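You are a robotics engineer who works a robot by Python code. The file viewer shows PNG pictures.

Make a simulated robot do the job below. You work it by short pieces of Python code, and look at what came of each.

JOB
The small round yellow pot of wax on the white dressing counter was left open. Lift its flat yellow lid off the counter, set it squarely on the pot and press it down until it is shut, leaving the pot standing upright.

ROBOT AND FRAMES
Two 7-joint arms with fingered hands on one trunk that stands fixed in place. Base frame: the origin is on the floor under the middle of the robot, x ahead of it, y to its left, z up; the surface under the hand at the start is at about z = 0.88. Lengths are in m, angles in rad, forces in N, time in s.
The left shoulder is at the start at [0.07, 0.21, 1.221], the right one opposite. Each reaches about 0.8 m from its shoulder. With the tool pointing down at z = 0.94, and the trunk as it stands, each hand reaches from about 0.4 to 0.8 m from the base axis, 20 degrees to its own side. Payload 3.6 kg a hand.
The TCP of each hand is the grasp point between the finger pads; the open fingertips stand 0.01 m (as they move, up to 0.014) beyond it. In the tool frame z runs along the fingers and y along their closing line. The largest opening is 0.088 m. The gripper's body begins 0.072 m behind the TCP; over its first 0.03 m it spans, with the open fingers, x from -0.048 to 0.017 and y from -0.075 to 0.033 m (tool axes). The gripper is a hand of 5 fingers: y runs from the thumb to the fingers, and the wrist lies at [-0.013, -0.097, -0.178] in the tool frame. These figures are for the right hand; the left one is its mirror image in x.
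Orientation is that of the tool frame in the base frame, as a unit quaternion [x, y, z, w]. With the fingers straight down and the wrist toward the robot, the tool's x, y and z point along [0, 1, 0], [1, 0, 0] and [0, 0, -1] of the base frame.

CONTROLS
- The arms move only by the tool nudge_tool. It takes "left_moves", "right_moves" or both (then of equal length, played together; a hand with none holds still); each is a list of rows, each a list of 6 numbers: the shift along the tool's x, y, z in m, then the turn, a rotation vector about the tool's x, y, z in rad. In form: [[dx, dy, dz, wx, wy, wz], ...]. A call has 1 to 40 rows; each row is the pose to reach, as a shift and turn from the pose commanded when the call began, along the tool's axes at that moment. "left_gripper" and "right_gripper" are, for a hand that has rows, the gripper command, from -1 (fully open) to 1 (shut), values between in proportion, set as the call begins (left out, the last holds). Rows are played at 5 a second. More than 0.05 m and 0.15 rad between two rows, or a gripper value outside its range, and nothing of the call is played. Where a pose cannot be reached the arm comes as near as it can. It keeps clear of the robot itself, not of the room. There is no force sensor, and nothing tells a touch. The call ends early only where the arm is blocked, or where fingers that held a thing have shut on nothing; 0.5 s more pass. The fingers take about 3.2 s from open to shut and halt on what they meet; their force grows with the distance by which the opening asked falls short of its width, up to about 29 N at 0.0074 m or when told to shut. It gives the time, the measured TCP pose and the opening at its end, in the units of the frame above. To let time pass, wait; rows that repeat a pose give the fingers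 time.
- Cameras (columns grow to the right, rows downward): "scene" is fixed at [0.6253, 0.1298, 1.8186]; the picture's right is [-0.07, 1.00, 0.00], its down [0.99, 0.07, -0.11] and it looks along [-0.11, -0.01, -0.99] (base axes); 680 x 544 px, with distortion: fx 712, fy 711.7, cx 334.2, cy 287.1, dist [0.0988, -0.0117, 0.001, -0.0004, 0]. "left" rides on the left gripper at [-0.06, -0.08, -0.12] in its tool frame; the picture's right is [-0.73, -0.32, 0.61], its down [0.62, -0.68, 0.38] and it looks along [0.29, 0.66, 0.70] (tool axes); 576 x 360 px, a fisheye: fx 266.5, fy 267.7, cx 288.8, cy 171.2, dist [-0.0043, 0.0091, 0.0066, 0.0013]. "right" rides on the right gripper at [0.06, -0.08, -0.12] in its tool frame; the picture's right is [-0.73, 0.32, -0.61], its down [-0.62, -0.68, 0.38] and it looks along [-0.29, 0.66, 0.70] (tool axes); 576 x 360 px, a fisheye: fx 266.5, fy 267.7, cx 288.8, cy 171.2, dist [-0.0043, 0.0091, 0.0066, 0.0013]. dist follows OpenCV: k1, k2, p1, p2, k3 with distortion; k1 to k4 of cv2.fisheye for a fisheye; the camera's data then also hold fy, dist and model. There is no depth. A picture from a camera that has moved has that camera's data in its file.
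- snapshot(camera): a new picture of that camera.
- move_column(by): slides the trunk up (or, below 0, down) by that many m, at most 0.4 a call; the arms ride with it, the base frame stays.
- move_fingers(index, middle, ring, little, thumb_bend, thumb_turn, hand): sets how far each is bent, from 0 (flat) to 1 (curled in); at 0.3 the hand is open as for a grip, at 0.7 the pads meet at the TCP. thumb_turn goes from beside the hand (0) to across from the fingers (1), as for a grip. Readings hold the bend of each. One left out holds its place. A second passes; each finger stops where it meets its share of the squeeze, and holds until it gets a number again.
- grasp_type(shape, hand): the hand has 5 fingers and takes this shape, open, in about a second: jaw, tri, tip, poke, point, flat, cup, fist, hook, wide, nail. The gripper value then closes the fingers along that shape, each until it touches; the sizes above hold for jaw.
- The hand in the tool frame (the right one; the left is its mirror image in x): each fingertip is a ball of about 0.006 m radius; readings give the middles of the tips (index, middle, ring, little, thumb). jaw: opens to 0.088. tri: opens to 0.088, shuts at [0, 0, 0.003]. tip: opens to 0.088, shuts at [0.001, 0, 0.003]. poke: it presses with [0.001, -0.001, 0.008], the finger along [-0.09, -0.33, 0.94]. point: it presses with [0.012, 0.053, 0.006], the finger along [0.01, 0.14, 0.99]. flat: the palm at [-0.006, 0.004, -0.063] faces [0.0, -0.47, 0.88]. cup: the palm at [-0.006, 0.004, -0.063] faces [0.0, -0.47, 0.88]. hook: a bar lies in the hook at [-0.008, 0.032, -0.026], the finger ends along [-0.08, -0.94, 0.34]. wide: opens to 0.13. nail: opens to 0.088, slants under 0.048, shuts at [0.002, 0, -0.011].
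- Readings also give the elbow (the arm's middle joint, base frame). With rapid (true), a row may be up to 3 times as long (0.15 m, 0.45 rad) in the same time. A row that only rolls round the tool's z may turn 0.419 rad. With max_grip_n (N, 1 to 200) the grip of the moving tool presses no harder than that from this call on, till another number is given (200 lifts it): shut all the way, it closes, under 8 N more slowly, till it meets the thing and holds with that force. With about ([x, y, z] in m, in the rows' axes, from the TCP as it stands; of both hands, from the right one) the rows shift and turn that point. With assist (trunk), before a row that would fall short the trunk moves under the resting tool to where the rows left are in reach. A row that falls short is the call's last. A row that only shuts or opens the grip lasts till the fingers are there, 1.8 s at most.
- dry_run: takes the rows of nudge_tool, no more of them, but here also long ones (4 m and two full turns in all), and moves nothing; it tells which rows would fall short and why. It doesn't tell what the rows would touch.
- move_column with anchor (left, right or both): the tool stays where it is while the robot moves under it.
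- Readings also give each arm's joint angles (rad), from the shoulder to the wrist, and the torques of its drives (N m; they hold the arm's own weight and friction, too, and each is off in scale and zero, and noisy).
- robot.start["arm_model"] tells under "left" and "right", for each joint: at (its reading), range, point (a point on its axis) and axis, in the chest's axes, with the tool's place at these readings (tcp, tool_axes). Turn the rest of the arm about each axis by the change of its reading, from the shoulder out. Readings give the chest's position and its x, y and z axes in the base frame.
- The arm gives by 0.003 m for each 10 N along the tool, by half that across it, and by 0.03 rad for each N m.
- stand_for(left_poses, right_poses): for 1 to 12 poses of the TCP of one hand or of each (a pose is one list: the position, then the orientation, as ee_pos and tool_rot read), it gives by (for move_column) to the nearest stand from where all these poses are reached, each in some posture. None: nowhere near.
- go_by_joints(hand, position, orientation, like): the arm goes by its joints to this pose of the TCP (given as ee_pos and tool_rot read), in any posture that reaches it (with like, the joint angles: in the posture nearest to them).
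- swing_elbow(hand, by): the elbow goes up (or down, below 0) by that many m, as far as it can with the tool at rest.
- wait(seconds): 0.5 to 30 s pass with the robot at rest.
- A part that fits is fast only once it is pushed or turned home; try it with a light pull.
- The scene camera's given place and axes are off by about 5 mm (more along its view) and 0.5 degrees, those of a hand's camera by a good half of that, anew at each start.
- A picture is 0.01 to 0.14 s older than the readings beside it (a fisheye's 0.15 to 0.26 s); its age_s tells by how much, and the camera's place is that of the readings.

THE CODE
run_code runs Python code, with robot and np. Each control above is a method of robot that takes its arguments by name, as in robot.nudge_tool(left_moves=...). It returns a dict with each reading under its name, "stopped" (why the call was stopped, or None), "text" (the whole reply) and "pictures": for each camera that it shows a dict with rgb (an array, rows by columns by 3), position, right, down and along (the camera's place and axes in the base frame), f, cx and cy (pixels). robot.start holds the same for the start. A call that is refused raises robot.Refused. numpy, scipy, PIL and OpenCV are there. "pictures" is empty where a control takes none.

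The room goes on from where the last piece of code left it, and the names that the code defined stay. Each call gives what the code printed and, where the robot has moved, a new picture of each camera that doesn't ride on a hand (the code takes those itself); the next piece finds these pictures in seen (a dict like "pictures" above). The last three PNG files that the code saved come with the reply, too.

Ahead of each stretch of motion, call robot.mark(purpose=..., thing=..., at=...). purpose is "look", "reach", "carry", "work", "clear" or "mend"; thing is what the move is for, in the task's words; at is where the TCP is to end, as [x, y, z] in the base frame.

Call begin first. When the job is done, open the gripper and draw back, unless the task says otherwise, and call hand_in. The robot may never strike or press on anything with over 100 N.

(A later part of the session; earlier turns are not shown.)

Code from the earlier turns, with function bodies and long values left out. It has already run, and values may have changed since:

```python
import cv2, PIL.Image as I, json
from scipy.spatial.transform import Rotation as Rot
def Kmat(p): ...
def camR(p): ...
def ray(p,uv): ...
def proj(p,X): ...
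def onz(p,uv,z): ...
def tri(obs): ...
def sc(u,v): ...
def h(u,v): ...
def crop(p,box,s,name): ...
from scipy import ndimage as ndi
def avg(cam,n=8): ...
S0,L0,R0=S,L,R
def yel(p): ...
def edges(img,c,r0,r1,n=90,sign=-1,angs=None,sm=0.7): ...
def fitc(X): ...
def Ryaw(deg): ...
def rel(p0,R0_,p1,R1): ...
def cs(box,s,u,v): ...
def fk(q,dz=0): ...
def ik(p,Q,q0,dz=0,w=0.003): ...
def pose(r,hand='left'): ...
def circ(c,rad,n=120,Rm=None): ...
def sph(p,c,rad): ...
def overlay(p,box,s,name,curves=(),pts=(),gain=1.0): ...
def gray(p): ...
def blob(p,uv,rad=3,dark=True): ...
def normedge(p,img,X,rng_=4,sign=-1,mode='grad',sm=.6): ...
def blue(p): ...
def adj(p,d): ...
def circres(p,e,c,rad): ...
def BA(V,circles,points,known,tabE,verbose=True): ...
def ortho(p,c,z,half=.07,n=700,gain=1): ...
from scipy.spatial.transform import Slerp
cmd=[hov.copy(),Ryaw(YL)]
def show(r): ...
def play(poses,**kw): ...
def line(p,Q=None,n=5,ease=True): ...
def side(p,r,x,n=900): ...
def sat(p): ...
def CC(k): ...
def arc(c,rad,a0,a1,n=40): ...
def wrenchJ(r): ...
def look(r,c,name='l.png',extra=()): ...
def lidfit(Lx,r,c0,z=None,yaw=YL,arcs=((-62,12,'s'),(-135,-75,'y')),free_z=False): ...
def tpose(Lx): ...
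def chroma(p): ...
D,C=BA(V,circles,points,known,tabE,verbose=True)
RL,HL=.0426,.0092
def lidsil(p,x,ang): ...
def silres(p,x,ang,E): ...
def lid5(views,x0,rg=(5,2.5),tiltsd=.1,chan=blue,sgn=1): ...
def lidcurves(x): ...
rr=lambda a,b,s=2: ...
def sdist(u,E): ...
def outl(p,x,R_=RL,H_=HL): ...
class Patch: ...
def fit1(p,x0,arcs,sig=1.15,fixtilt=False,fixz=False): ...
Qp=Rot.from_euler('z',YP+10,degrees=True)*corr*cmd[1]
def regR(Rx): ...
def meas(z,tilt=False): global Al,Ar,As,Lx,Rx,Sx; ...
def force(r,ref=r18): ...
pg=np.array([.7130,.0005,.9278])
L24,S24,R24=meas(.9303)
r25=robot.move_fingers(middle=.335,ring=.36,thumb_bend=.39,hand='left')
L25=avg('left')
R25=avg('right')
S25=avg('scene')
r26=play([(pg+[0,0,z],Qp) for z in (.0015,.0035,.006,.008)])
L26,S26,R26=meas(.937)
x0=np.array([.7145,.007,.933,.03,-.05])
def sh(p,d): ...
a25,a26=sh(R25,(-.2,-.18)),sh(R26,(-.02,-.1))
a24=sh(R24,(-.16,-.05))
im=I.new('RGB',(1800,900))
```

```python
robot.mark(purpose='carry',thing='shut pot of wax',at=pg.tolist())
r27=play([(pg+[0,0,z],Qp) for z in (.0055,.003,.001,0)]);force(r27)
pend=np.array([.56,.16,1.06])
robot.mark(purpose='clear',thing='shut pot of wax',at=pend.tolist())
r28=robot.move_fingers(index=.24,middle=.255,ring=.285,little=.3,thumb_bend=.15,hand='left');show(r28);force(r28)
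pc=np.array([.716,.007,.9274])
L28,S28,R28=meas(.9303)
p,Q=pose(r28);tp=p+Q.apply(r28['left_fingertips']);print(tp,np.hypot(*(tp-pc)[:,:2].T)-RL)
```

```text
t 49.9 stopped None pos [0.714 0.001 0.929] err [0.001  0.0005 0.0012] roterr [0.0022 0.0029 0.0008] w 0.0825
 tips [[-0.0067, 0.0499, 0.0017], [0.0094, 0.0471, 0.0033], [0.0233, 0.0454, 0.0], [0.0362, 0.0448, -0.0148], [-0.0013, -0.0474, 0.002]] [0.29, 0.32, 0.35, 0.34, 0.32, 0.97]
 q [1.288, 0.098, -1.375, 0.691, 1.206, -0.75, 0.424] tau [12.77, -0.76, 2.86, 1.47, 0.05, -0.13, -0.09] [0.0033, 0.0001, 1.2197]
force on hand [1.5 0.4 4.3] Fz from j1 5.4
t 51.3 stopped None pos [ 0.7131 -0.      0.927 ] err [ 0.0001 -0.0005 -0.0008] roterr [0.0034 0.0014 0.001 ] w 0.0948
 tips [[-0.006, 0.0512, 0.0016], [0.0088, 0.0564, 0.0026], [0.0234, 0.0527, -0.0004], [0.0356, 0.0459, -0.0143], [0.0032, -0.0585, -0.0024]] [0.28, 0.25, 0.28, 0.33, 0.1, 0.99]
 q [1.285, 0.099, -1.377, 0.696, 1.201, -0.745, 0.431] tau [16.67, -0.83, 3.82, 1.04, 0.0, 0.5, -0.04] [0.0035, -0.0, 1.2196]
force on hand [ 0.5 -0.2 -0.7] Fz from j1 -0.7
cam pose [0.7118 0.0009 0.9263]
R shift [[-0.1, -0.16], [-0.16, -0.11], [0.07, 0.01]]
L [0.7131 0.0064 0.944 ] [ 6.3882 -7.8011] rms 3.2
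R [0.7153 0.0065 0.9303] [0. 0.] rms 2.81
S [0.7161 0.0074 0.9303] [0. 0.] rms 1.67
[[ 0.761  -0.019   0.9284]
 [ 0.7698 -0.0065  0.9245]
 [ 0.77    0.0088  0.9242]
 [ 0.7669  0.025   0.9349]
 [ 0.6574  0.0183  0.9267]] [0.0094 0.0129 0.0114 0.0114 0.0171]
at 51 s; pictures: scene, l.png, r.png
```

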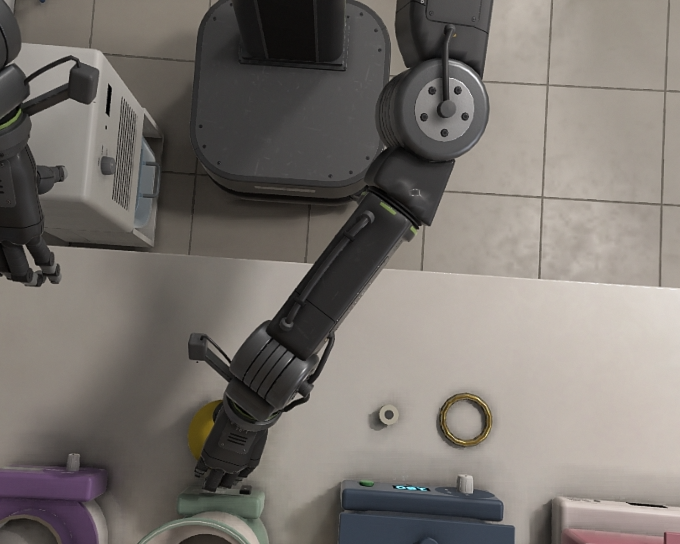

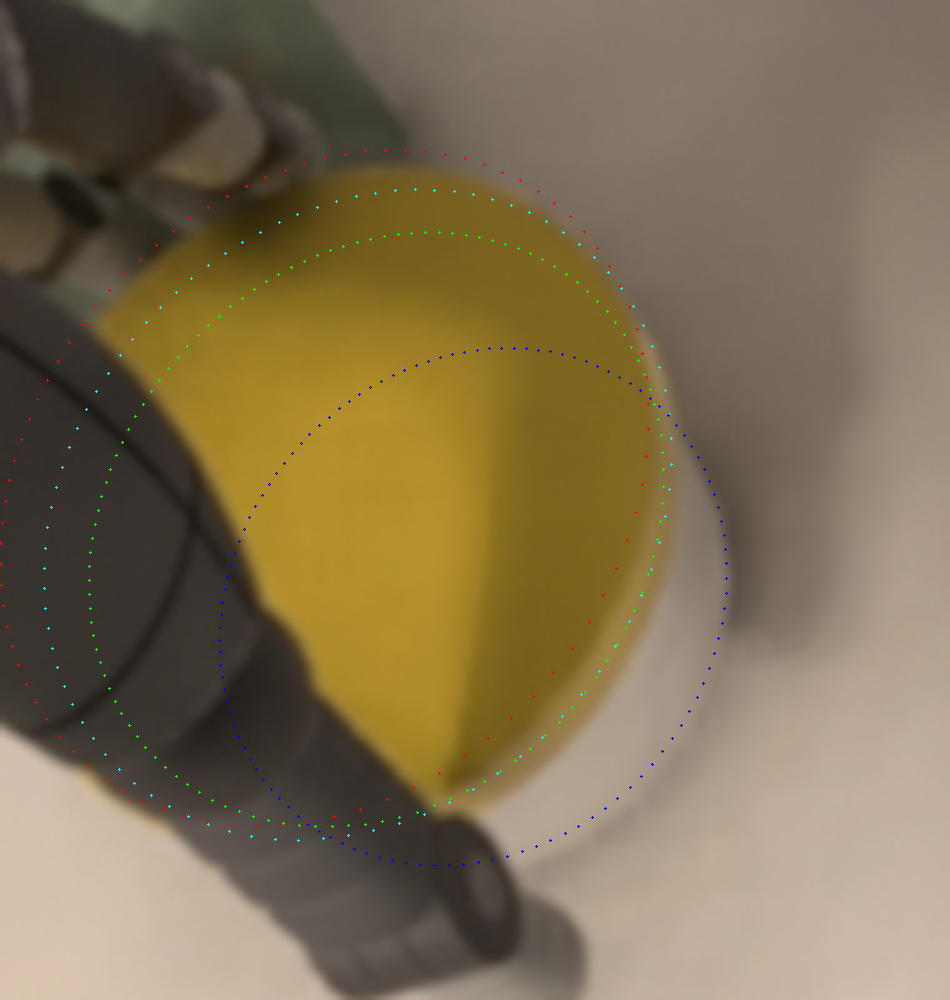

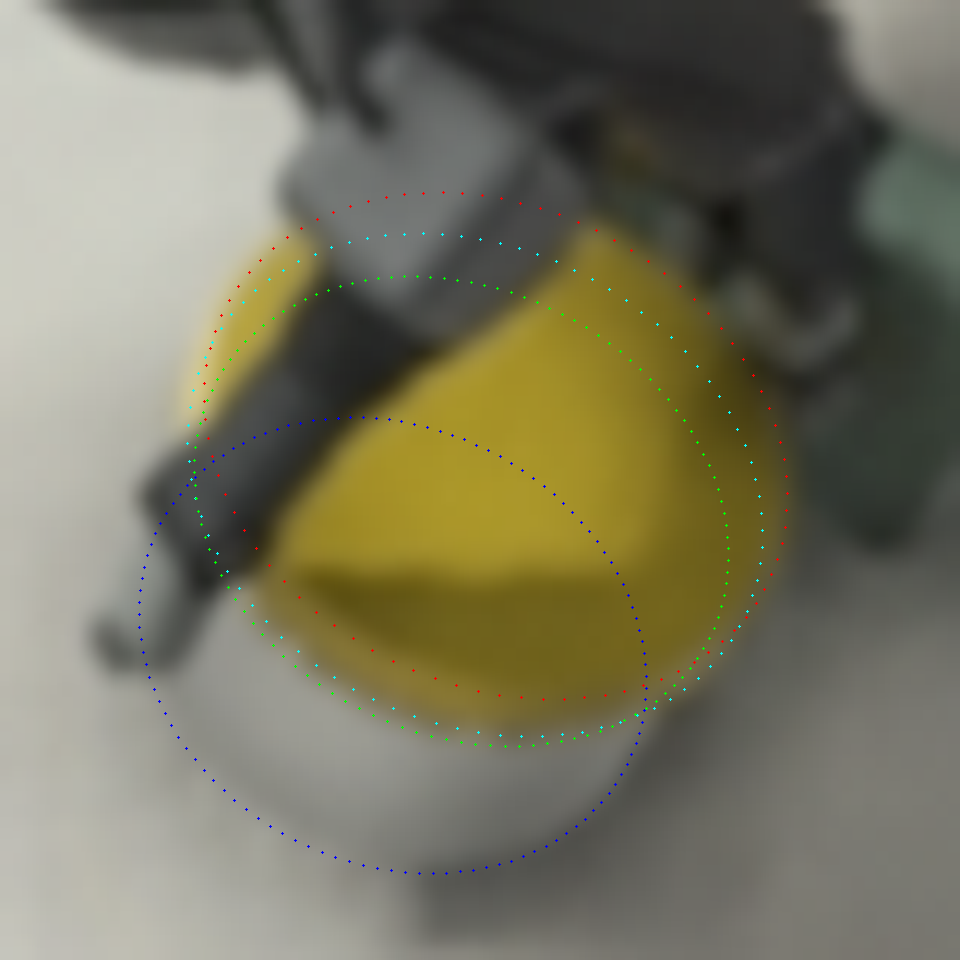

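```python
a=cmd[0].copy();c1=a+[0,0,.075];c2_=a+[-.02,.02,.10];Qe=Ryaw(-10);sl=Slerp([0,1],Rot.concatenate([cmd[1],Qe]))
ts=[.03,.08,.16,.27,.4,.53,.65,.75,.84,.92,.975,1]
bz=lambda t:(1-t)**3*a+3*t*(1-t)**2*c1+3*t*t*(1-t)*c2_+t**3*pend
r29=play([(bz(t),sl(max(0,(t-.16)/.84))) for t in ts])
L29=avg('left');S29=avg('scene');R29=avg('right')
Al,Ar,As=adj(L29,D['cL']),regR(R29),adj(S29,D['cS'])
x0=np.array([.716,.0073,.93,0,0])
fit1(Ar,x0,[(-180,180)]);fit1(Al,x0,[(-180,180)]);xs=fit1(As,x0,[(-180,180)],sig=.7,fixtilt=True,fixz=True)
u=proj(Al,[.716,.007,.91])[0].astype(int)
im=I.new('RGB',(1800,900));im.paste(crop(L29,(u[0]-50,max(0,u[1]-50),u[0]+50,max(0,u[1]-50)+100),9,None),(0,0));im.paste(crop(R29,(130,55,230,155),9,None),(900,0));im.save('a.png')
I.fromarray(np.clip(128+3*(S29['f32']-S0['f32']),0,255).astype(np.uint8)[270:]).resize((1700,685),I.BICUBIC).save('b.png')
```

```text
t 54.9 stopped None pos [0.5607 0.1607 1.0576] err [ 0.0007  0.0007 -0.0024] roterr [0.0015 0.0013 0.0004] w 0.0999
 tips [[-0.0058, 0.0557, -0.0004], [0.0088, 0.0564, 0.0026], [0.0234, 0.0527, -0.0004], [0.0372, 0.0468, -0.016], [0.0032, -0.0585, -0.0024]] [0.25, 0.25, 0.28, 0.31, 0.13, 0.99]
 q [1.503, 0.859, -1.424, 1.901, 1.058, -1.26, 0.916] tau [11.74, 0.13, 5.98, -0.3, -0.44, 0.32, 0.02] [0.0033, -0.0001, 1.2194]
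R shift [[0.19, 0.13], [0.25, 0.19], [0.15, 0.01]]
[0.7171 0.0074 0.9294] [ 0.0535 -2.7093] rms 1.46
[0.7129 0.0079 0.9341] [ 1.3306 -1.0256] rms 1.52
[0.7162 0.0075 0.93  ] [0. 0.] rms 2.16
at 55 s; pictures: scene, a.png, b.png
```

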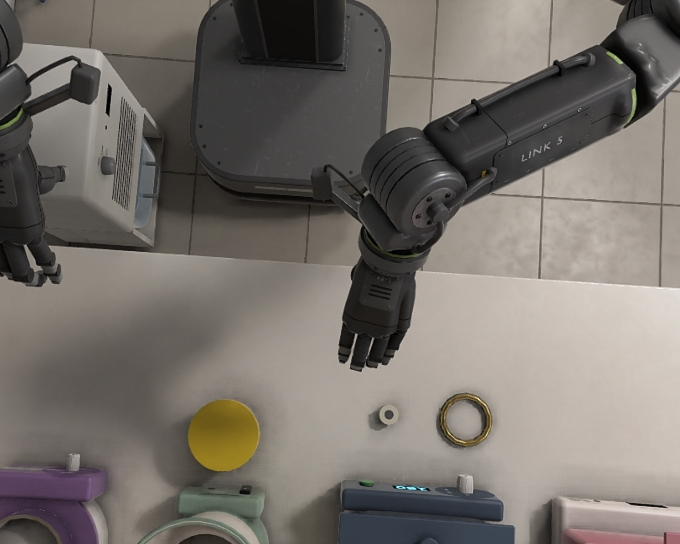

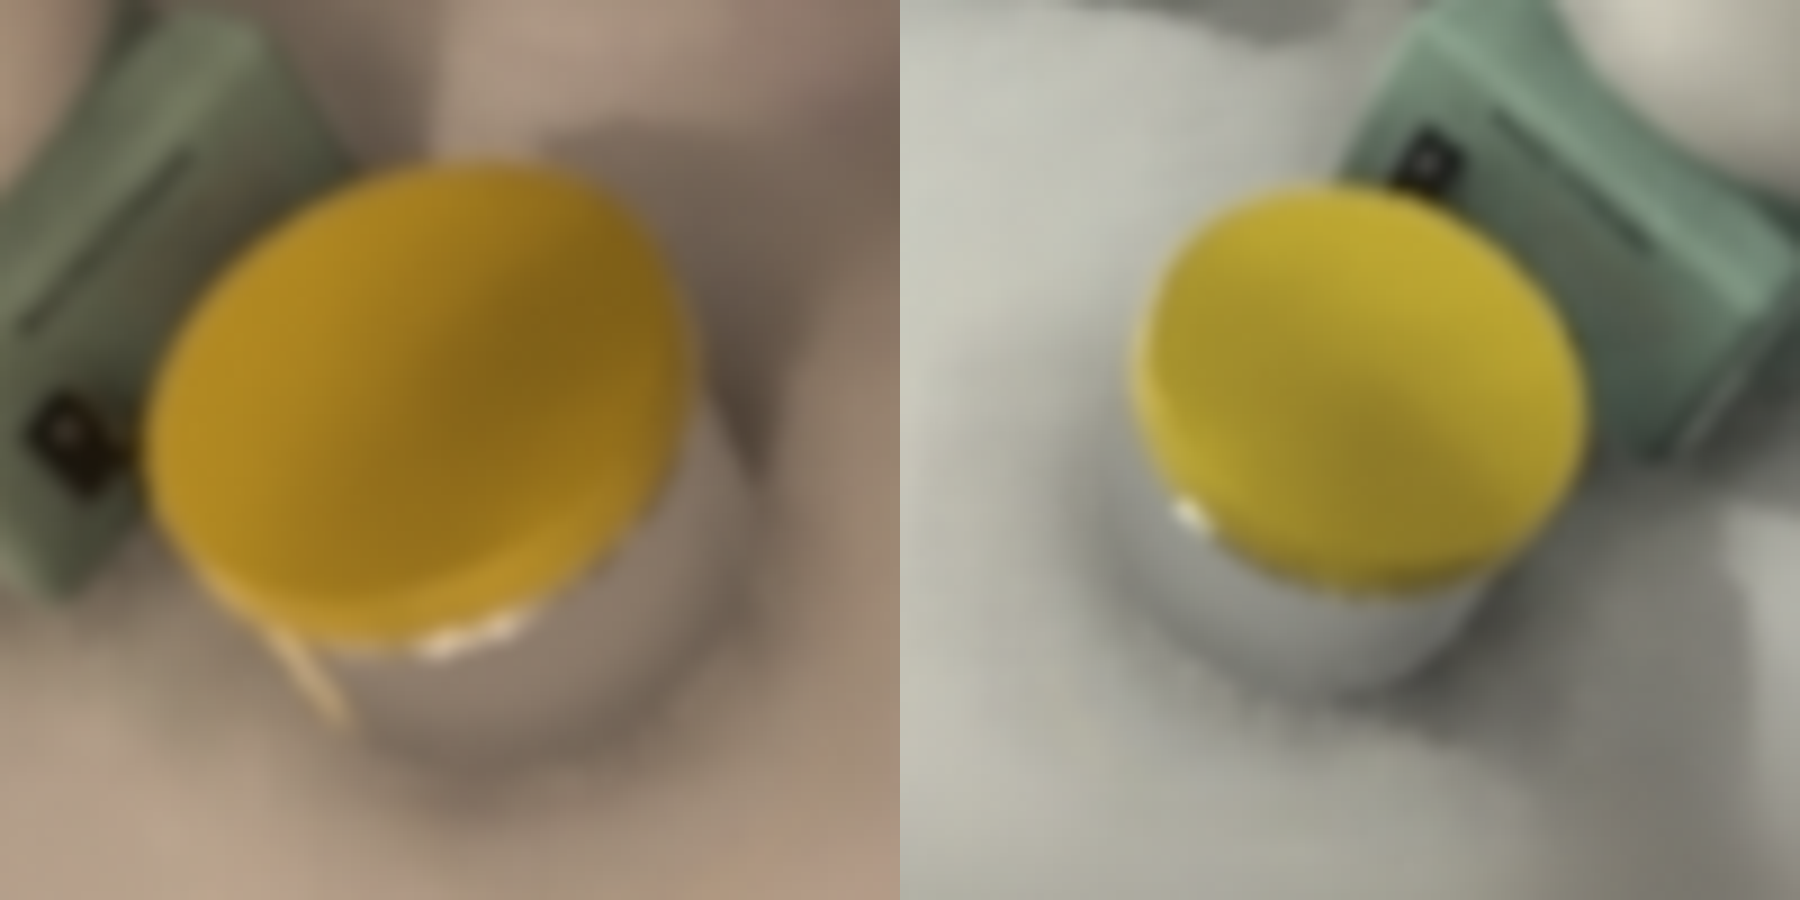

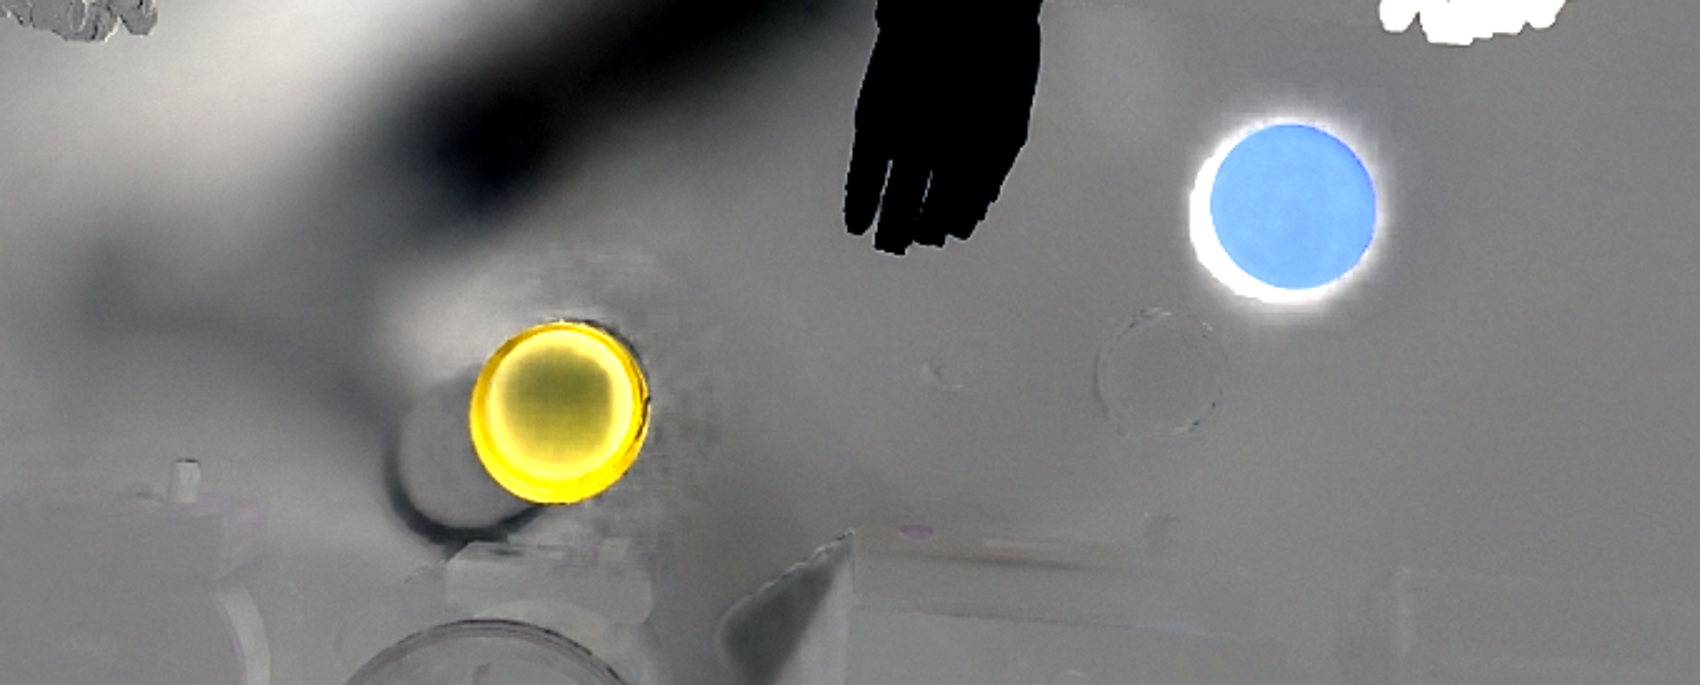

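Request:
hand_in()

```text
Handed in.
```

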